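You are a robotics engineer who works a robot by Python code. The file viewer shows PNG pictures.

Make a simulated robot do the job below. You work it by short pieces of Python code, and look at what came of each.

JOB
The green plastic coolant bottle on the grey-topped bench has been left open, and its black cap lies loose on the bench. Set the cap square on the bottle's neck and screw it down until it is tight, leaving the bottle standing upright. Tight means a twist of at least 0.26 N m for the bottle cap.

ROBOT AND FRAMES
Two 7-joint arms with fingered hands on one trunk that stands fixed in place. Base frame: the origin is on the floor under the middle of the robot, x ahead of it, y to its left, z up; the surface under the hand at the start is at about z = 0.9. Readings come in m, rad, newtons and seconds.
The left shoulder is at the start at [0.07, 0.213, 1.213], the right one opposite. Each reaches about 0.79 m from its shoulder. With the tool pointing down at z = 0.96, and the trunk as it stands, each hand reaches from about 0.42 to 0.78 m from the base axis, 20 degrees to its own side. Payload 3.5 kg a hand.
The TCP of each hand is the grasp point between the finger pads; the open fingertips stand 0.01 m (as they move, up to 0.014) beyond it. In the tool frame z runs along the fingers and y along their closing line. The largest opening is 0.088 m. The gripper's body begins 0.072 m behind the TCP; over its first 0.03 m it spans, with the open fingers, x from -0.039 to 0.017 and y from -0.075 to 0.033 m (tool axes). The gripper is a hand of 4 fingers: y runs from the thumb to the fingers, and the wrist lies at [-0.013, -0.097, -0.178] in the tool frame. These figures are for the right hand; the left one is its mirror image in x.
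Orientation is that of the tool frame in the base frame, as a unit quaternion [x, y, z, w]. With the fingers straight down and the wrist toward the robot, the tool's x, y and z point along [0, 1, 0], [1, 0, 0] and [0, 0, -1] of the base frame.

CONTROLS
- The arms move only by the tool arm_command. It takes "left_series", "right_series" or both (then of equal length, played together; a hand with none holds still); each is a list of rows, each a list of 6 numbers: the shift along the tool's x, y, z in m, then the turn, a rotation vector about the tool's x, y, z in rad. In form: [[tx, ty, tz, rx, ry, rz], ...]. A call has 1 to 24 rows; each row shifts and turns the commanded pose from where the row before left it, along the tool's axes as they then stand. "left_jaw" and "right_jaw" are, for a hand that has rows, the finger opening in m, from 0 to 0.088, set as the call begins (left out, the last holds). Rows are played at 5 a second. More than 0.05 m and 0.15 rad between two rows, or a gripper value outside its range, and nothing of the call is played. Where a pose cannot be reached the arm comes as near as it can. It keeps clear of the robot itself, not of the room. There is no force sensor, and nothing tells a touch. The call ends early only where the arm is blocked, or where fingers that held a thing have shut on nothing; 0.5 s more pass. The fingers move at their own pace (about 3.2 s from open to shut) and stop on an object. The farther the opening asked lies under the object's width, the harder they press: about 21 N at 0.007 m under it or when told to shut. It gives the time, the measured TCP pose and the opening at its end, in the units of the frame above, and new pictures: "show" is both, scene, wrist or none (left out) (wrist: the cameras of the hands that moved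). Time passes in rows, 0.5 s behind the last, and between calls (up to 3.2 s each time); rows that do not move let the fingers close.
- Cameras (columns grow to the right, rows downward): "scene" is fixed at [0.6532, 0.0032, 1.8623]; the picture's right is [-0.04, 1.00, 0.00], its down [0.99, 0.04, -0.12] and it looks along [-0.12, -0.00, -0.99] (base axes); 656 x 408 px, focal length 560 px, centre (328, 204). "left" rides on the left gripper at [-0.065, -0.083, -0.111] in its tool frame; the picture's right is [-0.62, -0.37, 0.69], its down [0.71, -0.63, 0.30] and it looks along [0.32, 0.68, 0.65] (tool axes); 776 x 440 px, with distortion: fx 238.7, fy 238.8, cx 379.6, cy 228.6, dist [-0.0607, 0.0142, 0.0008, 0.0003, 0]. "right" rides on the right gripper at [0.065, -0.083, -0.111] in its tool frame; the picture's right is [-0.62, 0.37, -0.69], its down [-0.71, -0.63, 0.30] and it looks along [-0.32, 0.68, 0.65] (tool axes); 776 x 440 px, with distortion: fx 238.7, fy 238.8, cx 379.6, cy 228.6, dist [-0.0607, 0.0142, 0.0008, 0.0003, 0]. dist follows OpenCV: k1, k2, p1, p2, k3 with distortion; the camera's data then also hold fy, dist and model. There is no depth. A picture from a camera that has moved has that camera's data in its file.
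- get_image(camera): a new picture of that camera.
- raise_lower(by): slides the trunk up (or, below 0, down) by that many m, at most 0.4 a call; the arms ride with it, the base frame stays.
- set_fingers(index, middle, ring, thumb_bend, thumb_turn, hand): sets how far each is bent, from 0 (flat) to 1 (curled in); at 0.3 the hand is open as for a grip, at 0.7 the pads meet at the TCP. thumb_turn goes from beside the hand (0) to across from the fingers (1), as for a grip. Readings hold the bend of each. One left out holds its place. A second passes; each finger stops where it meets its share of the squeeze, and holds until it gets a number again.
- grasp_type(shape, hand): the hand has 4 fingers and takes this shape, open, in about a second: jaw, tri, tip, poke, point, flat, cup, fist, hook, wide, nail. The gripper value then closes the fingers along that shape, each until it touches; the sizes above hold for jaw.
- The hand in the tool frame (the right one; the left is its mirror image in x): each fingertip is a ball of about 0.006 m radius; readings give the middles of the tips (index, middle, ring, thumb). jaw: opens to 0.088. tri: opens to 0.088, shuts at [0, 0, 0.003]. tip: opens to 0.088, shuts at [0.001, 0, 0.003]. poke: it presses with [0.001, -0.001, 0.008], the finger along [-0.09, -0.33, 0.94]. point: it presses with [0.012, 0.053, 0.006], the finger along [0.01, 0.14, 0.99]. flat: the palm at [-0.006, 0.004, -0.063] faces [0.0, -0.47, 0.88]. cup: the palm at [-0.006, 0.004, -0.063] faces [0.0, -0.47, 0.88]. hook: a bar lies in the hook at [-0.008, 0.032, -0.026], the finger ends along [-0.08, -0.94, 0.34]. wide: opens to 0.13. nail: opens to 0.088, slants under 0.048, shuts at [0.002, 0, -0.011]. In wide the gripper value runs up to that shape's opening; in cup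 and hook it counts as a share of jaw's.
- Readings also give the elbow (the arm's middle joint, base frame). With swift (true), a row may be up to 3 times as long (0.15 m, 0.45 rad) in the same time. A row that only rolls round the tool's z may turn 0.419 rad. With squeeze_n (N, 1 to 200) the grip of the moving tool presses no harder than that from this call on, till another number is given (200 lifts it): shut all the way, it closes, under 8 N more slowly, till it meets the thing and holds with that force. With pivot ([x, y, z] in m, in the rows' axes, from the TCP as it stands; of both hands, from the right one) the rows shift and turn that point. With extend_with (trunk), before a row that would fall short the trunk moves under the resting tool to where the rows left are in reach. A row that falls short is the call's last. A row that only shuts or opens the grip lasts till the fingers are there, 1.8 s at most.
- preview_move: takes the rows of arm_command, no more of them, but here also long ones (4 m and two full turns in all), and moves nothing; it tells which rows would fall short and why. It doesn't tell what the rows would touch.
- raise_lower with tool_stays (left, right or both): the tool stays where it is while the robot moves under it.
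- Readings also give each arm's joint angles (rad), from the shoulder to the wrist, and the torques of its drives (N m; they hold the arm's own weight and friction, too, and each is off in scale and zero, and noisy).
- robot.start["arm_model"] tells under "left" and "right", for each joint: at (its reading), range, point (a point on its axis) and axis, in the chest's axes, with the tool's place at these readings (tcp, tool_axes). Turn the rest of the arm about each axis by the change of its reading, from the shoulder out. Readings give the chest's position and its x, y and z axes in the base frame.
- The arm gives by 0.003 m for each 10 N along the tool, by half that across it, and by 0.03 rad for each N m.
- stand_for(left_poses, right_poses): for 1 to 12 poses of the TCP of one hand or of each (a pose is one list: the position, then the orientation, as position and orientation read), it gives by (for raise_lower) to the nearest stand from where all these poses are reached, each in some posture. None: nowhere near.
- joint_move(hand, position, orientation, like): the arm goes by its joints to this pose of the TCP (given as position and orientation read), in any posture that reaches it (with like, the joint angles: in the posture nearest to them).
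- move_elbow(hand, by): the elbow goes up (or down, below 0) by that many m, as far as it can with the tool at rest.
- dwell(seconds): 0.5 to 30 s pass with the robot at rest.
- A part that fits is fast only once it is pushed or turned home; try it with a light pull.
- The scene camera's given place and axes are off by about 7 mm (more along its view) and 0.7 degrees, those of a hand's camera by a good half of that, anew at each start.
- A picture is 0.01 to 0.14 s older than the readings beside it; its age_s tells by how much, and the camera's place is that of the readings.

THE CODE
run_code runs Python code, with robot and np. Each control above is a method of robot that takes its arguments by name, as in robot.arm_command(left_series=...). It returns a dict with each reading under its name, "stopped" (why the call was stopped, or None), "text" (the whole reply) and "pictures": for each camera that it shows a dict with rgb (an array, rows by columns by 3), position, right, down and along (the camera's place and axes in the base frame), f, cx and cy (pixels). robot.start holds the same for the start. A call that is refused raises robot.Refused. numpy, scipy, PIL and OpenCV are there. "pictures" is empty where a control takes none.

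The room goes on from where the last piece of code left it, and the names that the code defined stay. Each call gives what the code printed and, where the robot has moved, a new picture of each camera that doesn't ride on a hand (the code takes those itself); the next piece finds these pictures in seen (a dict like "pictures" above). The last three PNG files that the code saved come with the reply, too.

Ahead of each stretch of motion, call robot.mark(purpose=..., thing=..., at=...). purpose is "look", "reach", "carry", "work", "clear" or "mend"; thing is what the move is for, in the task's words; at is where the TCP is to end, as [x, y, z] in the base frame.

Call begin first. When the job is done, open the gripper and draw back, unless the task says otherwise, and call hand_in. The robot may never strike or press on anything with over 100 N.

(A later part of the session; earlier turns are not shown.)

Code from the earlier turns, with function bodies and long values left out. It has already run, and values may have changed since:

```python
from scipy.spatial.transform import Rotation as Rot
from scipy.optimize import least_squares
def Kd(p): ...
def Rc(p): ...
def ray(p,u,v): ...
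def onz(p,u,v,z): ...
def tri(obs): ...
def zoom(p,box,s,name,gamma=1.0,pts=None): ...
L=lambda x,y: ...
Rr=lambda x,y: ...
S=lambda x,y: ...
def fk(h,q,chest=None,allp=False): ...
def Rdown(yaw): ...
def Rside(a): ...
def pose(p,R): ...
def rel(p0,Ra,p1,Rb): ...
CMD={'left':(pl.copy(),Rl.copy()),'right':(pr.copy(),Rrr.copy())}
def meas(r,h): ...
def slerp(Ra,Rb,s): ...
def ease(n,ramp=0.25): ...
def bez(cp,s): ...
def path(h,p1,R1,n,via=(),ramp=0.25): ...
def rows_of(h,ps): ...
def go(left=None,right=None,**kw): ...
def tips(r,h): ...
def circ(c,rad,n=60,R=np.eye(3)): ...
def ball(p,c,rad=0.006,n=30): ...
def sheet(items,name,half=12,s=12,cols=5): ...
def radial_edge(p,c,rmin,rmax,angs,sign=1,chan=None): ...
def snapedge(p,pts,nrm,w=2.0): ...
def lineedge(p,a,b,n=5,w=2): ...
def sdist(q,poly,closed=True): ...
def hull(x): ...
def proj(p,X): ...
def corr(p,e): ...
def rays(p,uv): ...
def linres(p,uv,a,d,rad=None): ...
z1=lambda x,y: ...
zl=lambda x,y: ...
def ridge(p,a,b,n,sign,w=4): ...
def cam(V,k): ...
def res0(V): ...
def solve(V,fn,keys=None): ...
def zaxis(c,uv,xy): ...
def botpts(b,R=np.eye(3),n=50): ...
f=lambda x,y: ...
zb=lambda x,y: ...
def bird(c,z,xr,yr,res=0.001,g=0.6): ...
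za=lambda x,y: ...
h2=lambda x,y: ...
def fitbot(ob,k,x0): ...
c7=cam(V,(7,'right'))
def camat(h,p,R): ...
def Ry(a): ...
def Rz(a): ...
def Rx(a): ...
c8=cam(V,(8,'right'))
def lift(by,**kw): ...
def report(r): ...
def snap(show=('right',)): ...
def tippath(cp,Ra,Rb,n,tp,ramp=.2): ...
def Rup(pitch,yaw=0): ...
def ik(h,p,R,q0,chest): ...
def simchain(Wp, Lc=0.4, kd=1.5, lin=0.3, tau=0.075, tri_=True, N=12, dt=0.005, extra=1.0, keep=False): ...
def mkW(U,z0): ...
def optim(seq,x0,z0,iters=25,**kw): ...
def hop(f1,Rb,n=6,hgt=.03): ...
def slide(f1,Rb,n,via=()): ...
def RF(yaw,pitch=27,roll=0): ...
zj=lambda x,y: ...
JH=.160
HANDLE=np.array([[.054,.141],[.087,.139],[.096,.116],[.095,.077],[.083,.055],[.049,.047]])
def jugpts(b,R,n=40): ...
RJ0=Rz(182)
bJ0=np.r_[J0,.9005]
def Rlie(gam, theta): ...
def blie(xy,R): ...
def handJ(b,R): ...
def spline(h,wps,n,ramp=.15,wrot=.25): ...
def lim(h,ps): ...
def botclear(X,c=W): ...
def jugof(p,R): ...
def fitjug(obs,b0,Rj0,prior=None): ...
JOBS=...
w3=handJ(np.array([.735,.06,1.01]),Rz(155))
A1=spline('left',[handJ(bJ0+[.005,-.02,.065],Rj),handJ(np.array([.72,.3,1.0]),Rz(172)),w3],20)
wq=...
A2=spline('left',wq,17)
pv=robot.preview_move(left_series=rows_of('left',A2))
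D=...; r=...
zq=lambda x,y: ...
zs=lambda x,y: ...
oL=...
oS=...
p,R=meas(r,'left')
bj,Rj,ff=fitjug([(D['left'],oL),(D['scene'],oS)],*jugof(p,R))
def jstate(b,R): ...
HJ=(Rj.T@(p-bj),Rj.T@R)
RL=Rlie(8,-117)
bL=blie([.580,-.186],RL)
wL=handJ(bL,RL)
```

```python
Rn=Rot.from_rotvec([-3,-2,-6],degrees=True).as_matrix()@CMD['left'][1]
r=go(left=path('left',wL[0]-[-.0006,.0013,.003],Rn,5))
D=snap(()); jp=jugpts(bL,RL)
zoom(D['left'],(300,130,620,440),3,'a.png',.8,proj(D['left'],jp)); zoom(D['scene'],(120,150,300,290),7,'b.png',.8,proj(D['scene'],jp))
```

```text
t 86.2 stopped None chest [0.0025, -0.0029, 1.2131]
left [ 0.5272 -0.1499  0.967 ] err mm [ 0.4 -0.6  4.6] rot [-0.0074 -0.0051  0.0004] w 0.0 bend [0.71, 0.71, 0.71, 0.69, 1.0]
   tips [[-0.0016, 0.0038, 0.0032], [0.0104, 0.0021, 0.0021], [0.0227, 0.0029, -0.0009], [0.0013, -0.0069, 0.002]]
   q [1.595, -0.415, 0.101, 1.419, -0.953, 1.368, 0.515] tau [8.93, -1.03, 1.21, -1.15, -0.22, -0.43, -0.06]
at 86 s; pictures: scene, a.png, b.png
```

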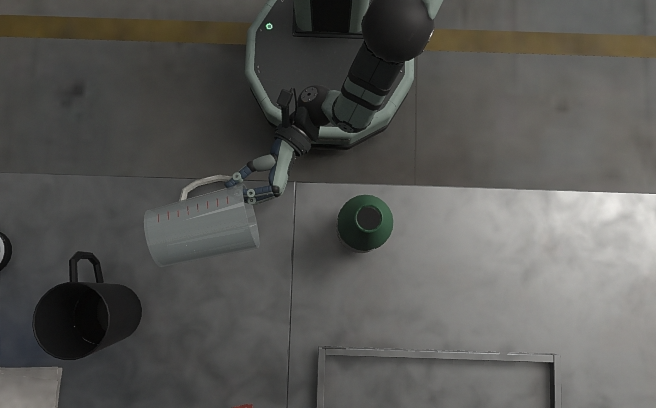

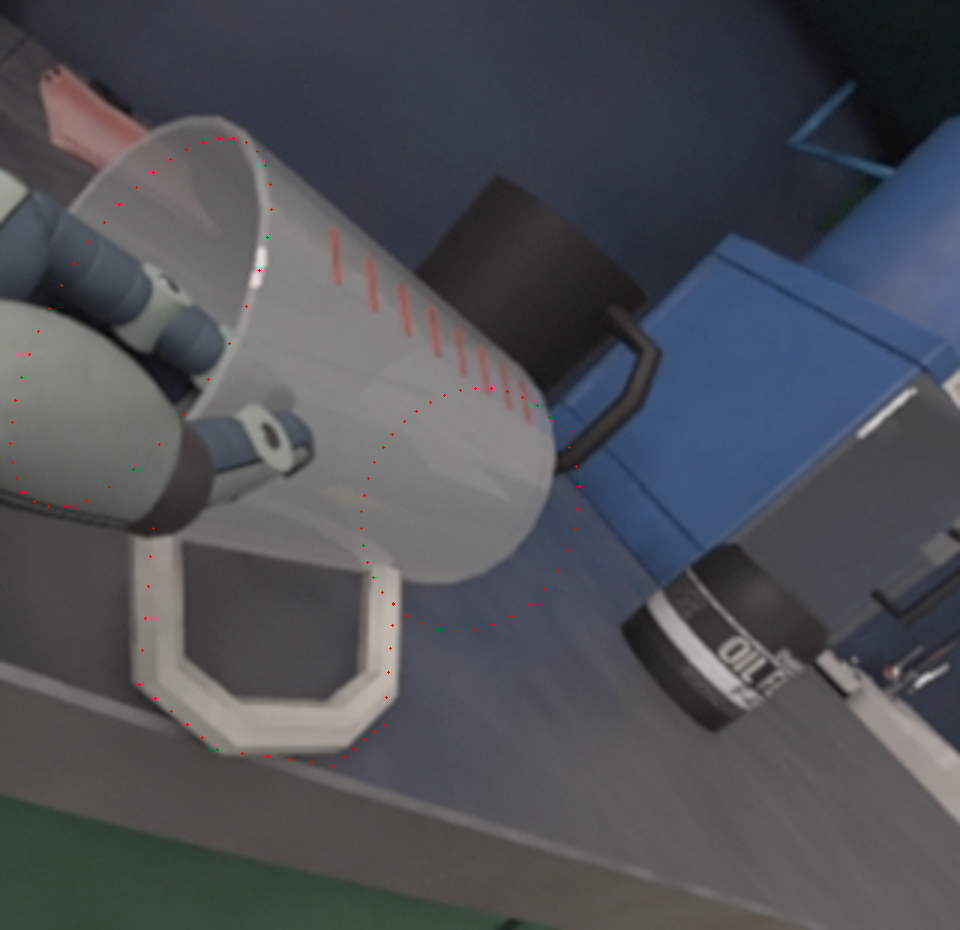

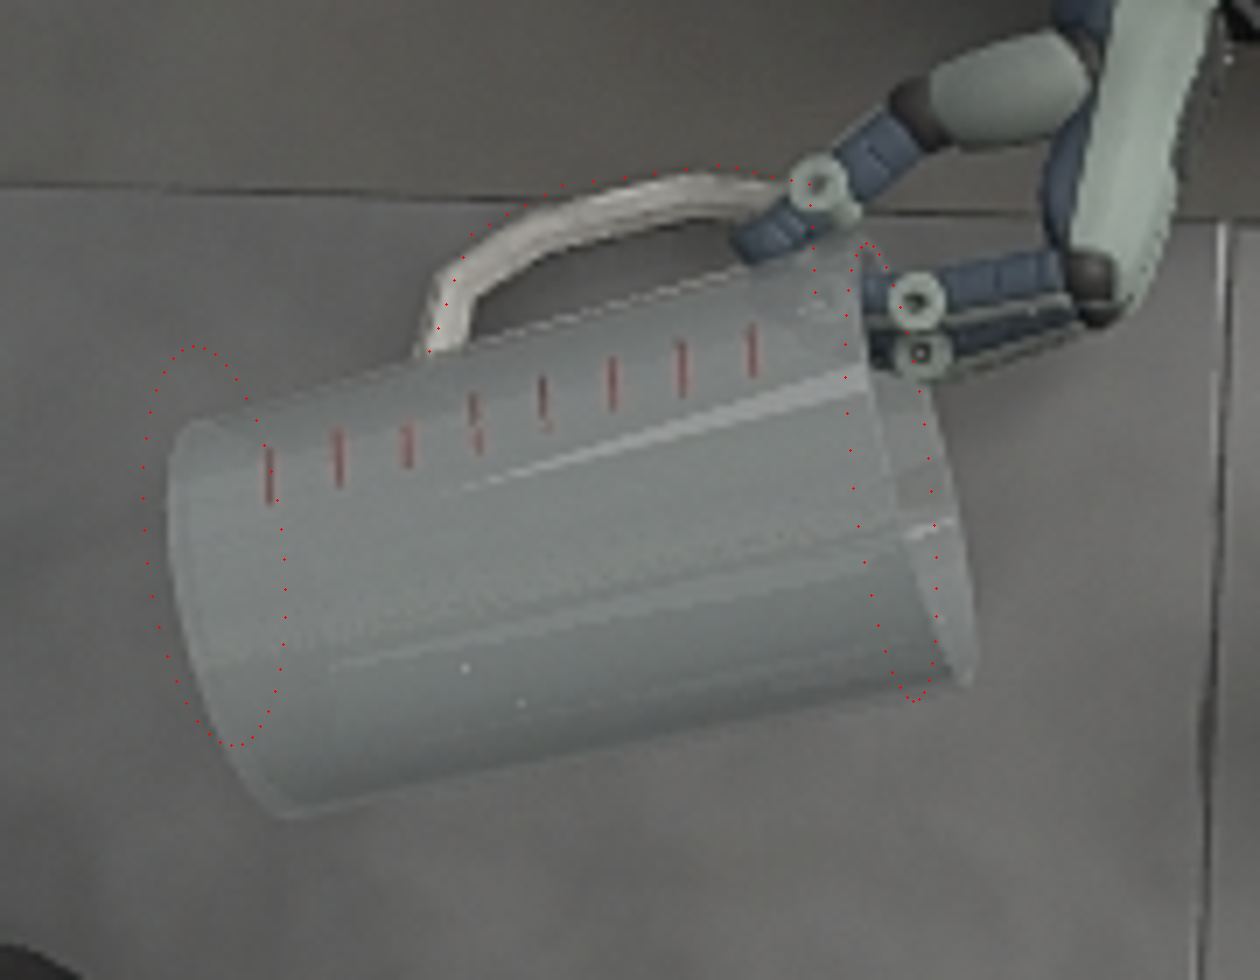

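```python
p,R=CMD['left']; LAY=(p.copy(),R.copy())
robot.mark(purpose='clear',thing='clear jug',at=[.70,.2,1.25])
r=go(left=[(p+[0,0,.003],R)]*5,left_jaw=.03)
ax=Rz(15)[:,1]
ps=spline('left',[(p+ax*.04+[0,0,.004],R),(np.array([.44,-.05,1.05]),slerp(R,RF(-35,15),.15)),(np.array([.47,.05,1.2]),slerp(R,RF(-35,15),.55)),(np.array([.70,.2,1.26]),RF(-35,15))],20)
print(lim('left',ps),min(botclear([a+b@t for t in ([0,.03,.01],[.013,-.097,-.178],[-.065,-.083,-.111],[.04,.03,-.07],[.04,0,-.11])]) for a,b in ps))
pv=robot.preview_move(left_series=rows_of('left',ps));print(pv['text'])
if 'every row is in reach' in pv['text']:
    r=go(left=ps)
    D=snap(('left',)); zoom(D['scene'],(120,150,300,290),7,'b.png',.8,proj(D['scene'],jp))
```

```text
t 87.6 stopped None chest [0.0033, -0.0038, 1.2135]
left [ 0.5274 -0.1502  0.9669] err mm [ 0.6 -0.9  1.5] rot [-0.0009 -0.001  -0.0025] w 0.0263 bend [0.57, 0.57, 0.57, 0.57, 1.0]
   tips [[-0.0041, 0.0205, 0.0037], [0.0096, 0.0203, 0.0032], [0.0226, 0.0199, 0.0003], [0.0005, -0.0227, 0.0039]]
   q [1.602, -0.415, 0.103, 1.429, -0.948, 1.367, 0.517] tau [12.2, -0.18, 1.9, -2.68, -0.83, 0.39, 0.06]
(np.float64(0.044), np.float64(0.154)) 0.06637002791686615
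every row is in reach
left fingertips at the last pose, as now bent (base frame): [[0.713, 0.186, 1.264], [0.72, 0.196, 1.264], [0.728, 0.208, 1.266], [0.682, 0.212, 1.252]]
Traceback (most recent call last):
  File "code56", line 10, in <module>
    r=go(left=ps)
  File "code6", line 30, in go
    r=robot.arm_command(**a,**kw)
Refused: row 9 steps farther than a row can; nothing moved
at 88 s; pictures: scene
```

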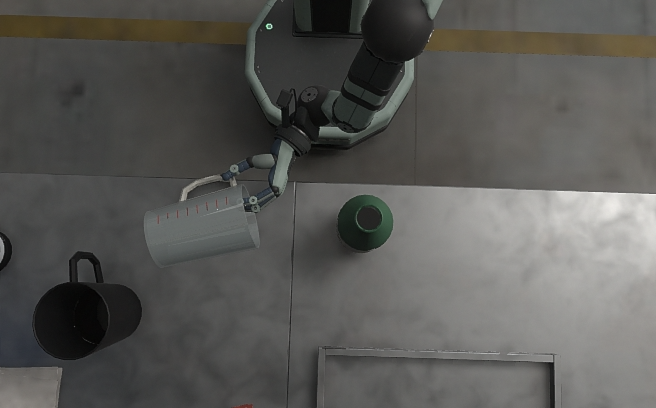

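```python
ps=spline('left',[(p+ax*.045+[0,0,.004],R),(np.array([.45,-.05,1.05]),slerp(R,RF(-35,15),.15)),(np.array([.47,.05,1.2]),slerp(R,RF(-35,15),.55)),(np.array([.70,.2,1.26]),RF(-35,15))],22)
print(lim('left',ps))
r=go(left=ps)
D=snap(('left',)); zoom(D['scene'],(120,150,300,290),7,'b.png',.8,proj(D['scene'],jp))
```

```text
(np.float64(0.042), np.float64(0.139))
t 94.0 stopped None chest [0.0041, -0.0006, 1.2141]
left [0.6995 0.1995 1.2621] err mm [-0.5 -0.5  2.1] rot [-0.002  -0.0054 -0.0036] w 0.029 bend [0.56, 0.56, 0.57, 0.57, 1.0]
   tips [[-0.0051, 0.0208, 0.0024], [0.0089, 0.0211, 0.0037], [0.0225, 0.0207, -0.0007], [0.0005, -0.0227, 0.0039]]
   q [2.276, 0.398, 0.702, 0.838, 0.319, -0.796, -1.023] tau [14.04, -2.55, 4.16, -4.72, -0.89, 0.35, 0.16]
at 94 s; pictures: scene, left.png, b.png
```

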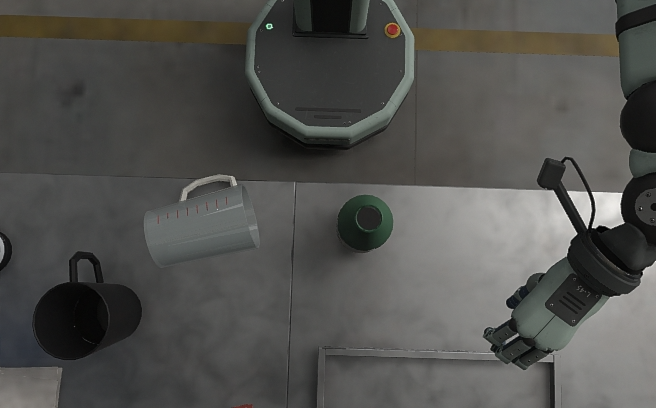

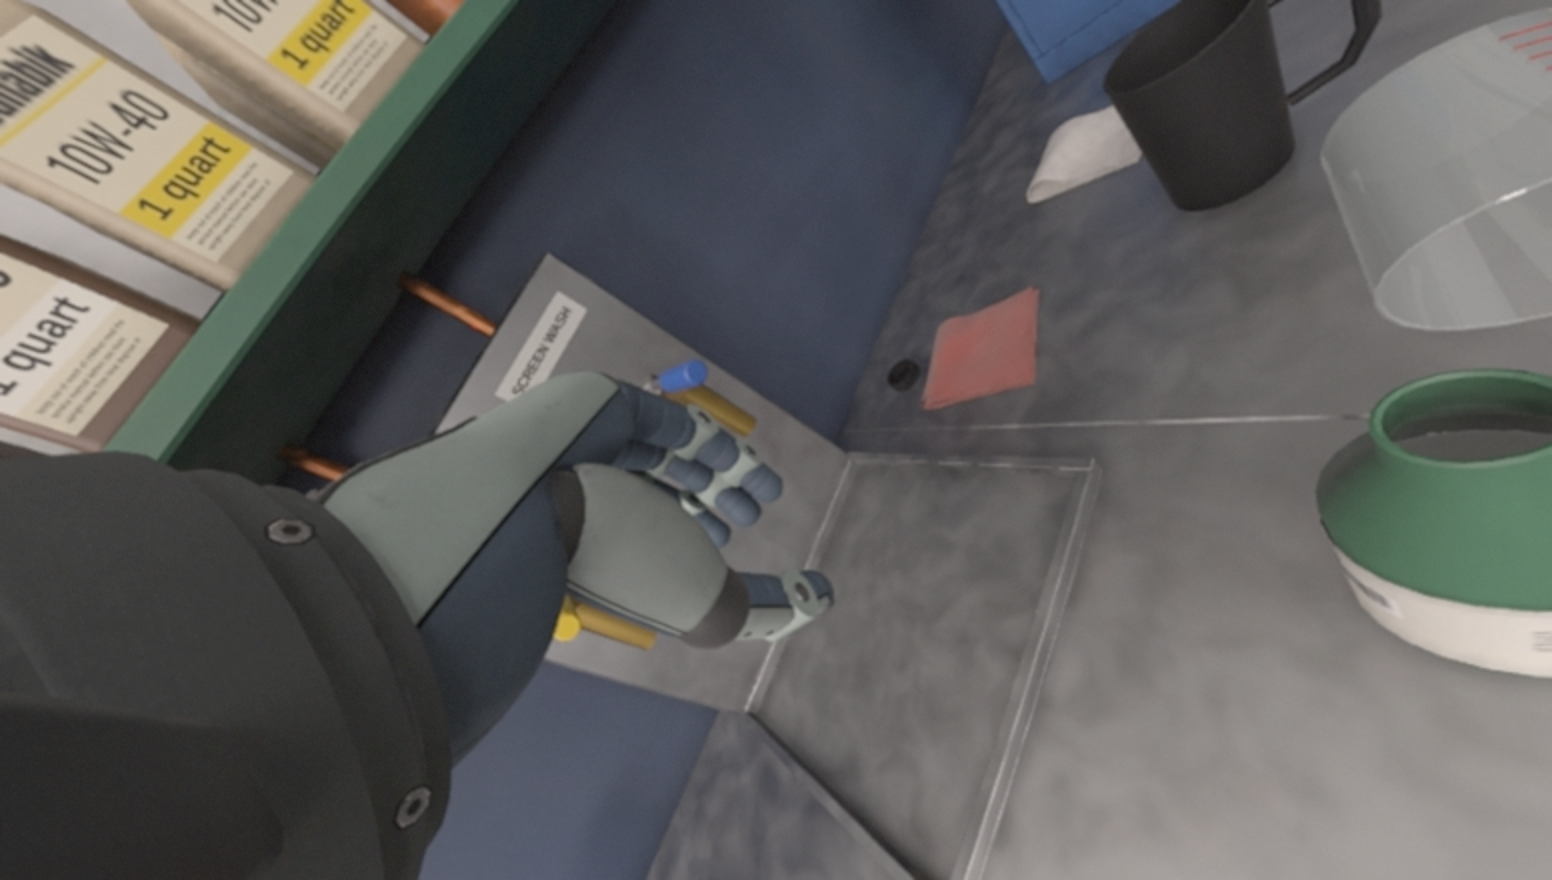

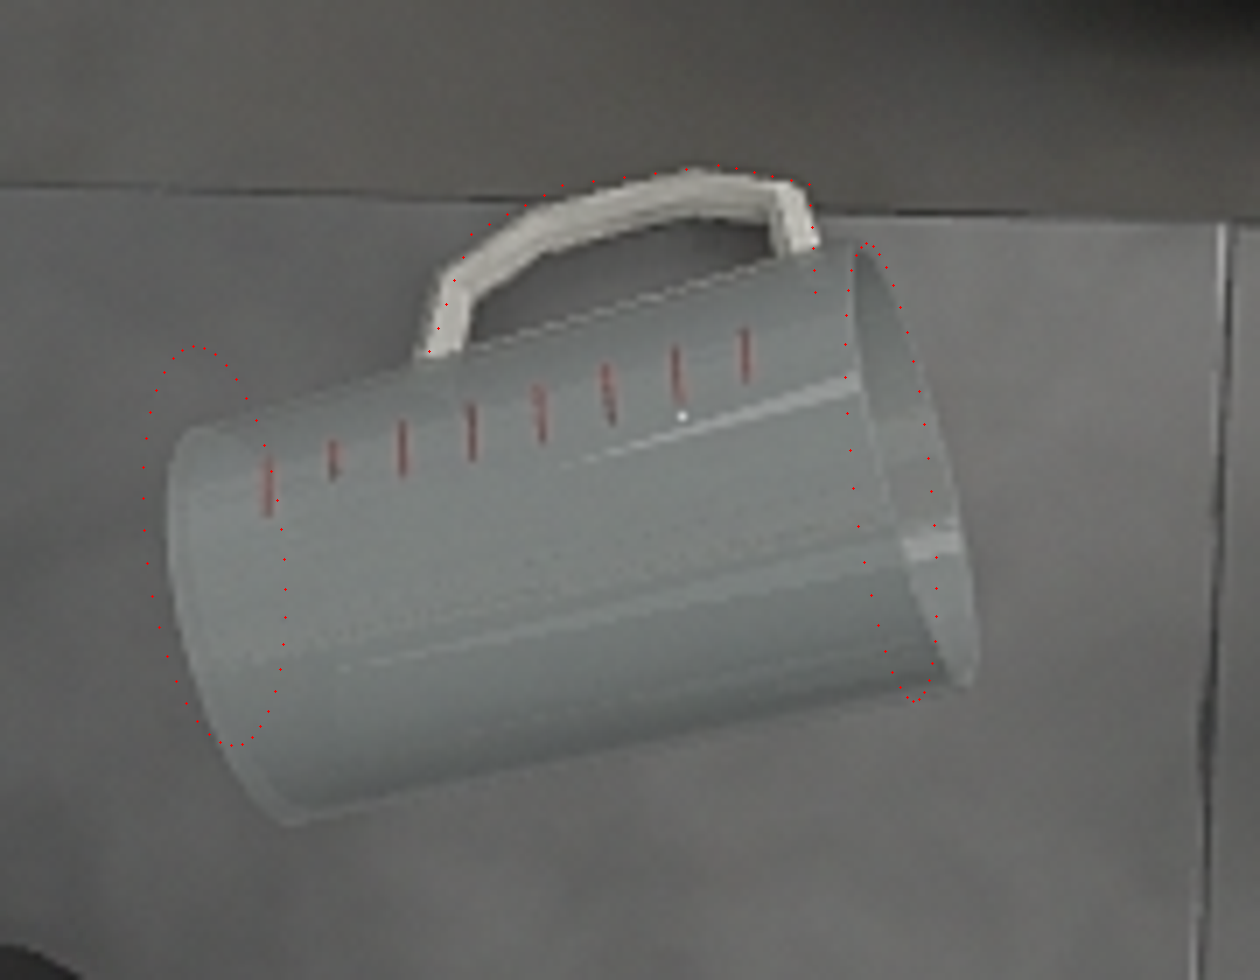

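```python
def ground(b,R): return np.array([(b[2]-.047*np.hypot(R[2,0],R[2,1])-.9005)/.0005,(b[2]+R[2,2]*JH-.0537*np.hypot(R[2,0],R[2,1])-.9005)/.0005])
oS=dict(top=[zs(*q) for q in [(862,245),(853,320),(880,480),(925,630),(962,688),(980,630),(960,490),(915,335)]],bot=[zs(*q) for q in [(195,425),(170,475),(172,600),(205,720),(255,805),(295,826)]],h={1:zs(785,197),2:zs(695,190),3:zs(542,230),4:zs(455,290)})
oL=dict(top=[h2(*q) for q in [(1378,300),(1400,262),(1470,218),(1530,190),(1410,325),(1480,328),(1540,318)]],bot=[h2(*q) for q in [(1323,155),(1345,108),(1400,62),(1470,30)]])
bj,Rj,ff=fitjug([(D['scene'],oS),(D['left'],oL)],bL,RL,ground);print(jstate(bj,Rj),np.round(ff,1))
print(np.round(bj+np.c_[HANDLE[:,0],0*HANDLE[:,0],HANDLE[:,1]]@Rj.T,4))
print('cap',onz(D['left'],*h2(903.5,375),.909),tri([(D['left'],*h2(903.5,375)),(c8,325.9,211.2),(c7,444.6,151.8)]))
```

```text
{'loop': array([ 0.5851, -0.1801,  0.9516]), 'gam': np.float64(16.0), 'tilt': np.float64(2.1), 'theta': np.float64(-118.8), 'low': np.float64(0.9003)} [-0.5 -0.6  0.2  0.8  1.1  1.   1.4  1.1  0.7 -0.2  0.3  0.6  0.6  0.9
  0.1 -0.2 -0.1 -0.  -0.1  0.1  0.2  0.  -0.  -0.4 -1.4 -0.8 -0.6  0.3
  0.3 -0.7  1.4  2.7  1.5  1.3 -0.5]
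[[ 0.527  -0.149   0.9272]
 [ 0.4996 -0.1583  0.9112]
 [ 0.4983 -0.1824  0.9061]
 [ 0.5099 -0.2197  0.9051]
 [ 0.5261 -0.2381  0.9101]
 [ 0.5571 -0.2382  0.9262]]
cap [ 1.087075   -0.14312473  0.909     ] (array([ 1.08113491, -0.13794054,  0.91222481]), [np.float64(0.0020570764909729365), np.float64(0.0008413927286329122), np.float64(0.0013164082091897688)])
at 94 s; pictures: none, as the robot has not moved
```

```python
SHOW=['right']
robot.mark(purpose='mend',thing='clear jug, to fetch the black cap',at=[.72,-.175,.92])
r=robot.set_fingers(index=0.2,middle=0.28,ring=0.2,hand='right'); report(r)
T=np.array(r['right_fingertips']); Tm=(T[0]+T[2])/2
d=RF(0,27)@(T[0]-T[2]); yo=np.degrees(np.arctan2(-d[0],d[1])); print('line yaw',yo,np.round((T[:3]-Tm)@RF(0,27).T,4))
Rp=RF(8-yo,27); u8=Rz(8)[:,0]
fs=np.array([.538,-.214,.949])
ps=slide(fs-u8*.02,Rp,12,via=[[.48,-.35,1.2],fs-u8*.07+[0,0,.03]]); print(lim('right',ps))
sv=CMD['right'];CMD['right']=ps[-1]; b=slide(fs+u8*.05,Rp,7);CMD['right']=sv
pv=robot.preview_move(right_series=rows_of('right',ps+b));print(pv['text'])
if 'every row is in reach' in pv['text']:
    r=go(right=ps+b); D=snap(); zoom(D['scene'],(120,170,300,330),6,'b.png',.8,proj(D['scene'],tips(r,'right')))
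```

```text
t 95.5 stopped None chest [0.0041, -0.0006, 1.2141]
right [ 0.6181 -0.4513  1.2221] err mm [-1.9 -1.3  2.1] rot [ 0.0017 -0.0042 -0.0031] w 0.132 bend [0.19, 0.28, 0.2, 0.05, 0.02]
   tips [[0.0072, 0.0616, -0.0031], [-0.0096, 0.0528, 0.0023], [-0.024, 0.062, -0.0047], [0.0892, -0.0362, -0.0736]]
   q [2.756, 0.831, -0.105, 1.361, -0.267, -0.393, -0.862] tau [9.72, -9.2, 4.48, -3.94, -0.78, 0.55, 0.07]
line yaw -0.6794046284549933 [[ 0.0002  0.0156 -0.0008]
 [-0.0052 -0.0012 -0.0096]
 [-0.0002 -0.0156  0.0008]]
(np.float64(0.048), np.float64(0.013))
every row is in reach
right fingertips at the last pose, as now bent (base frame): [[0.585, -0.192, 0.949], [0.582, -0.209, 0.941], [0.589, -0.223, 0.951], [0.454, -0.128, 0.967]]
t 100.4 stopped None chest [0.0039, -0.0003, 1.2121]
right [ 0.5313 -0.207   0.9169] err mm [-2.3 -0.2 -0.6] rot [-0.0037 -0.0015 -0.0024] w 0.1319 bend [0.19, 0.28, 0.2, 0.05, 0.02]
   tips [[0.007, 0.0613, -0.0021], [-0.0108, 0.0531, 0.0013], [-0.024, 0.062, -0.0047], [0.0892, -0.0362, -0.0736]]
   q [1.951, 0.632, 0.201, 2.072, -0.604, 0.918, -1.215] tau [11.2, -0.63, 3.79, -0.84, -1.02, 0.28, 0.02]
at 100 s; pictures: scene, right.png, b.png
```

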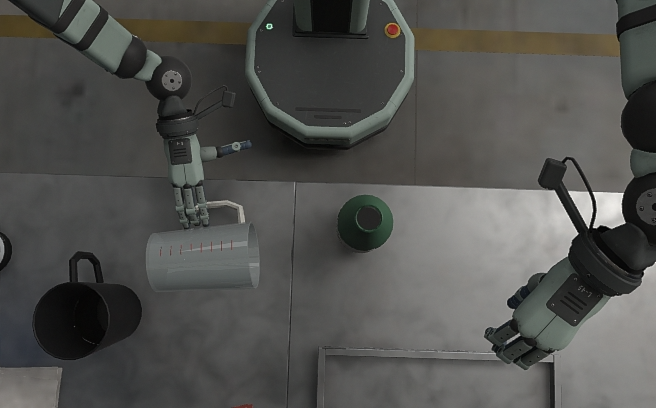

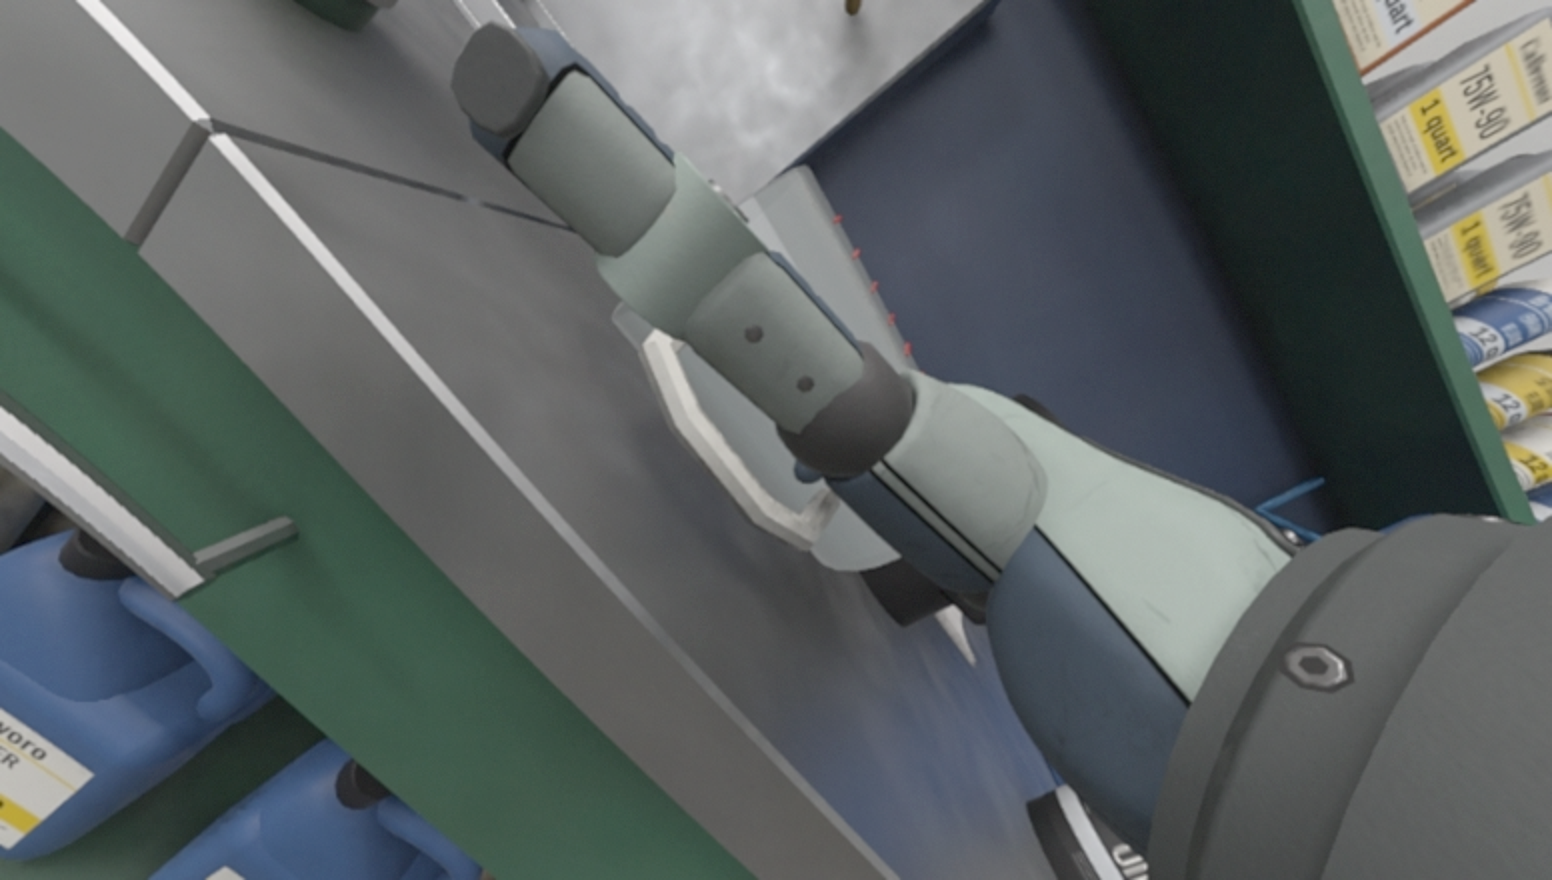

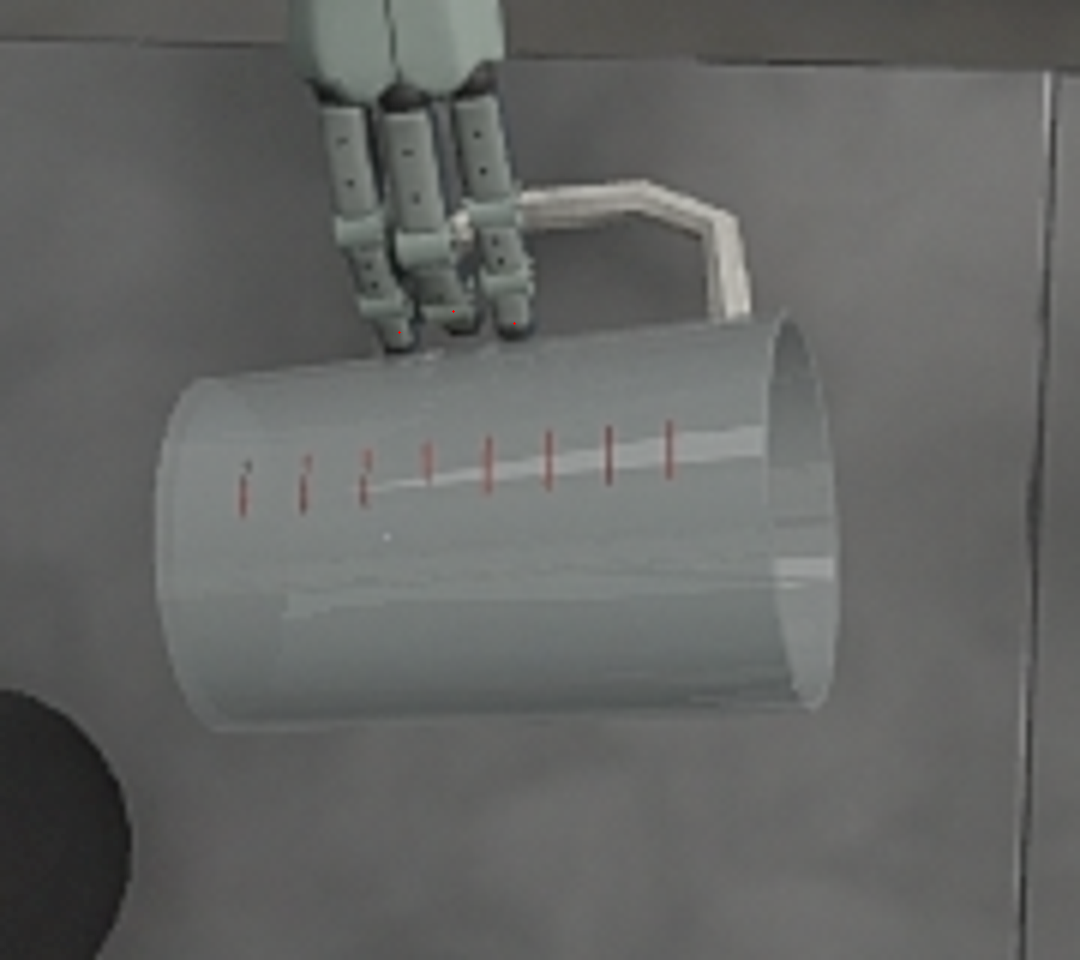

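```python
zs=lambda x,y:(120+x/6,170+y/6)
oS=dict(top=[zs(*q) for q in [(785,314),(768,400),(775,560),(815,710),(838,600),(825,420)]],bot=[zs(*q) for q in [(200,380),(165,440),(157,560),(175,675),(215,728)]],h={1:zs(720,225),2:zs(642,200)})
R_=Rlie(6,-119);bj,Rj,ff=fitjug([(D['scene'],oS)],blie([.64,-.175],R_),R_,ground);js=jstate(bj,Rj);print(js,np.round(ff,1))
dxy=np.array([.824,-.147])-js['loop'][:2]
p,R=CMD['right'];f0=p+R@Tm
ps=slide(f0+np.r_[dxy,0]+[.001,0,0],Rz(7.5-js['gam'])@R,16)
pv=robot.preview_move(right_series=rows_of('right',ps));print(pv['text'],np.degrees(np.arctan2(dxy[1],dxy[0])))
if 'every row is in reach' in pv['text']:
    r=go(right=ps); D=snap(('left',)); R_=Rlie(7.5,-119); zoom(D['scene'],(130,290,300,408),7,'b.png',.8,proj(D['scene'],jugpts(blie([.824,-.147],R_),R_)))
```

```text
{'loop': array([ 0.6388, -0.173 ,  0.9515]), 'gam': np.float64(6.2), 'tilt': np.float64(2.4), 'theta': np.float64(-106.9), 'low': np.float64(0.9005)} [-0.1 -0.2 -0.5  0.   0.4  0.1  0.5  0.2 -0.   0.4  0.1  0.5 -0.3  0.3
 -0.1  0.1 -0.1]
every row is in reach
right fingertips at the last pose, as now bent (base frame): [[0.77, -0.166, 0.949], [0.769, -0.184, 0.941], [0.776, -0.197, 0.951], [0.639, -0.105, 0.968]] 7.991455850395514
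t 104.1 stopped None chest [0.0049, 0.0004, 1.2131]
right [ 0.7194 -0.1824  0.9185] err mm [-0.4 -0.4  1. ] rot [-0.0003 -0.0015 -0.0025] w 0.1319 bend [0.19, 0.28, 0.2, 0.05, 0.02]
   tips [[0.007, 0.0613, -0.0021], [-0.0108, 0.0531, 0.0013], [-0.024, 0.062, -0.0047], [0.0892, -0.0362, -0.0736]]
   q [1.733, 0.361, 0.503, 1.223, -0.11, 0.433, -0.737] tau [15.3, -0.06, 3.98, -3.33, -0.81, 0.47, 0.04]
at 104 s; pictures: scene, left.png, b.png
```

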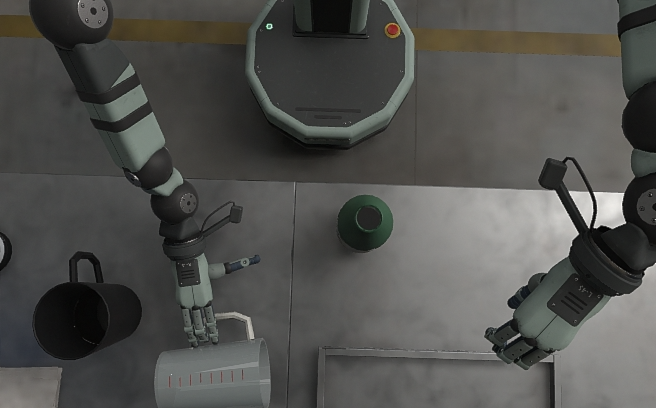

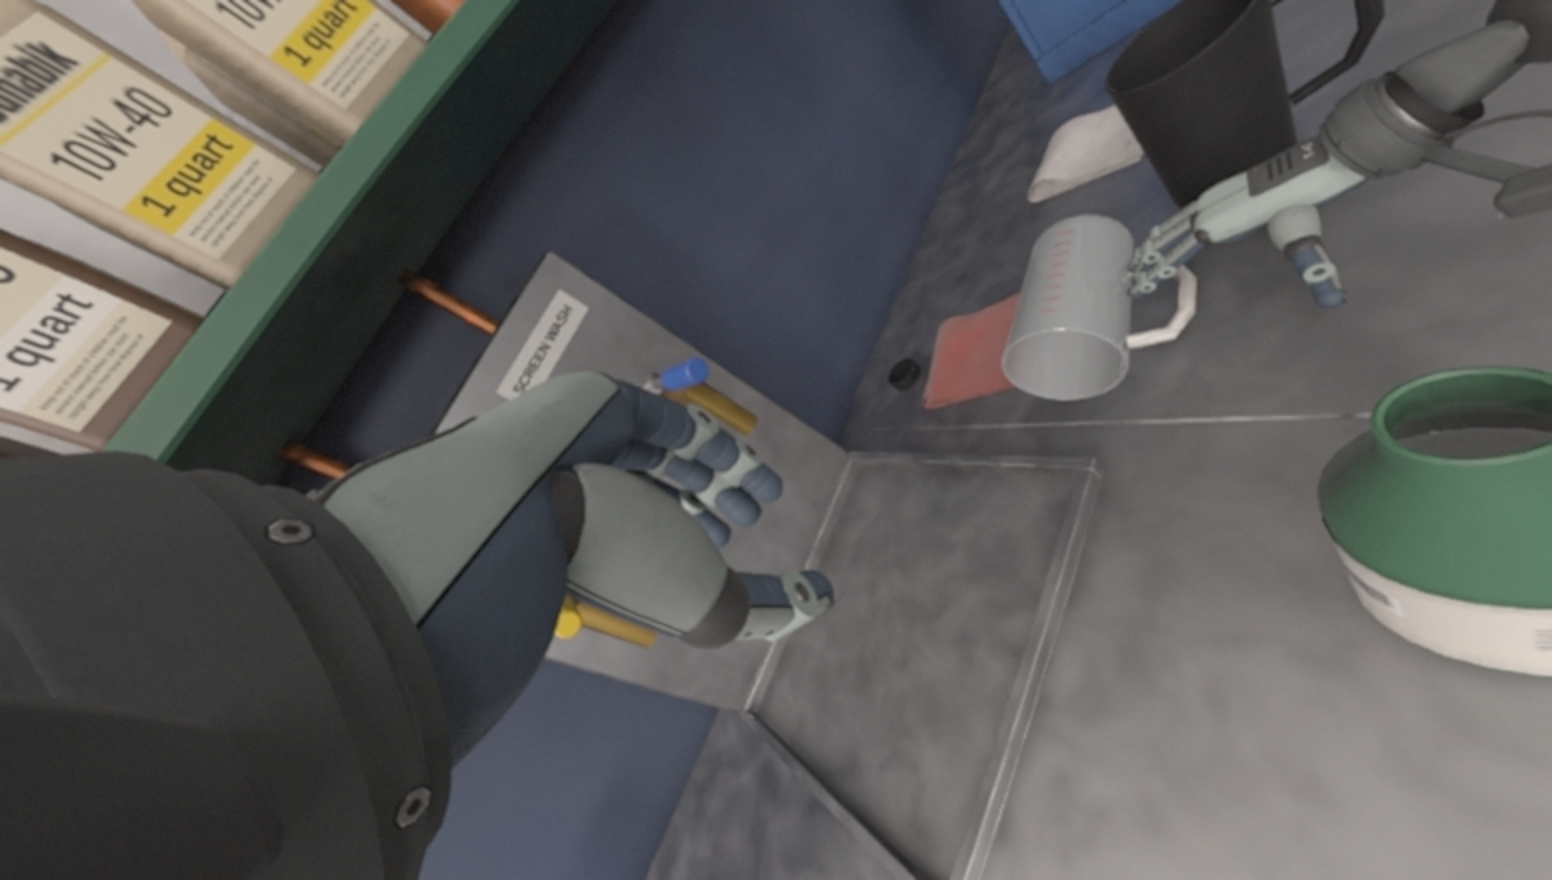

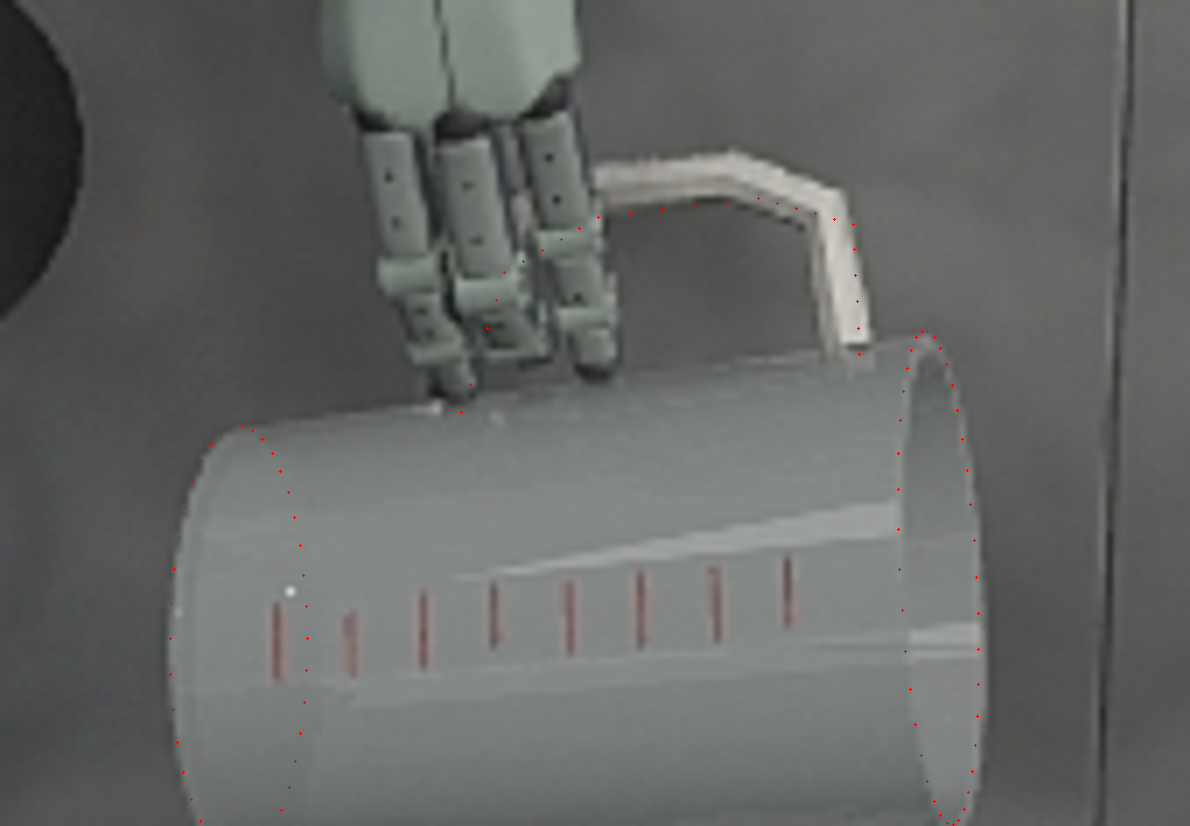

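```python
r=go(right=slide([.685,-.172,.952],RF(7,27),5))
r=robot.set_fingers(index=0.08,middle=0.08,ring=0.08,hand='right')
keep=CMD['right']
r=lift(-0.19,tool_stays='right')
print(meas(r,'left')[0],keep[0])
D=snap(('left','right')); zoom(D['scene'],(130,290,300,408),7,'b.png',.8,proj(D['scene'],jugpts(blie([.824,-.147],R_),R_)))
```

```text
t 105.5 stopped None chest [0.0048, 0.001, 1.2134]
right [ 0.631  -0.1691  0.9213] err mm [-0.1  1.1  0.8] rot [-0.0007 -0.0036  0.0028] w 0.1318 bend [0.2, 0.28, 0.2, 0.05, 0.02]
   tips [[0.007, 0.0613, -0.0021], [-0.0108, 0.0531, 0.0013], [-0.024, 0.062, -0.0047], [0.0892, -0.0362, -0.0736]]
   q [1.869, 0.471, 0.475, 1.709, -0.105, 0.78, -0.785] tau [13.53, -0.61, 4.52, -2.21, -0.66, 0.42, 0.08]
t 110.2 stopped None chest [0.004, -0.0012, 1.0224]
right [ 0.6313 -0.1717  0.9214] err mm [0. 0. 0.] rot [ 0.0018 -0.0038  0.0049] w 0.1357 bend [0.06, 0.08, 0.08, 0.05, 0.02]
   tips [[0.0072, 0.0734, -0.0133], [-0.0094, 0.0801, -0.0077], [-0.0259, 0.0749, -0.0134], [0.0892, -0.0362, -0.0736]]
   q [2.358, 0.576, 0.641, 1.876, 0.401, 0.499, -0.56] tau [11.67, -1.49, 5.21, -3.32, -0.69, 0.69, 0.04]
[0.6998 0.202  1.0727] [ 0.6310799  -0.17015747  0.92046846]
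at 110 s; pictures: scene, left.png, right.png, b.png
```

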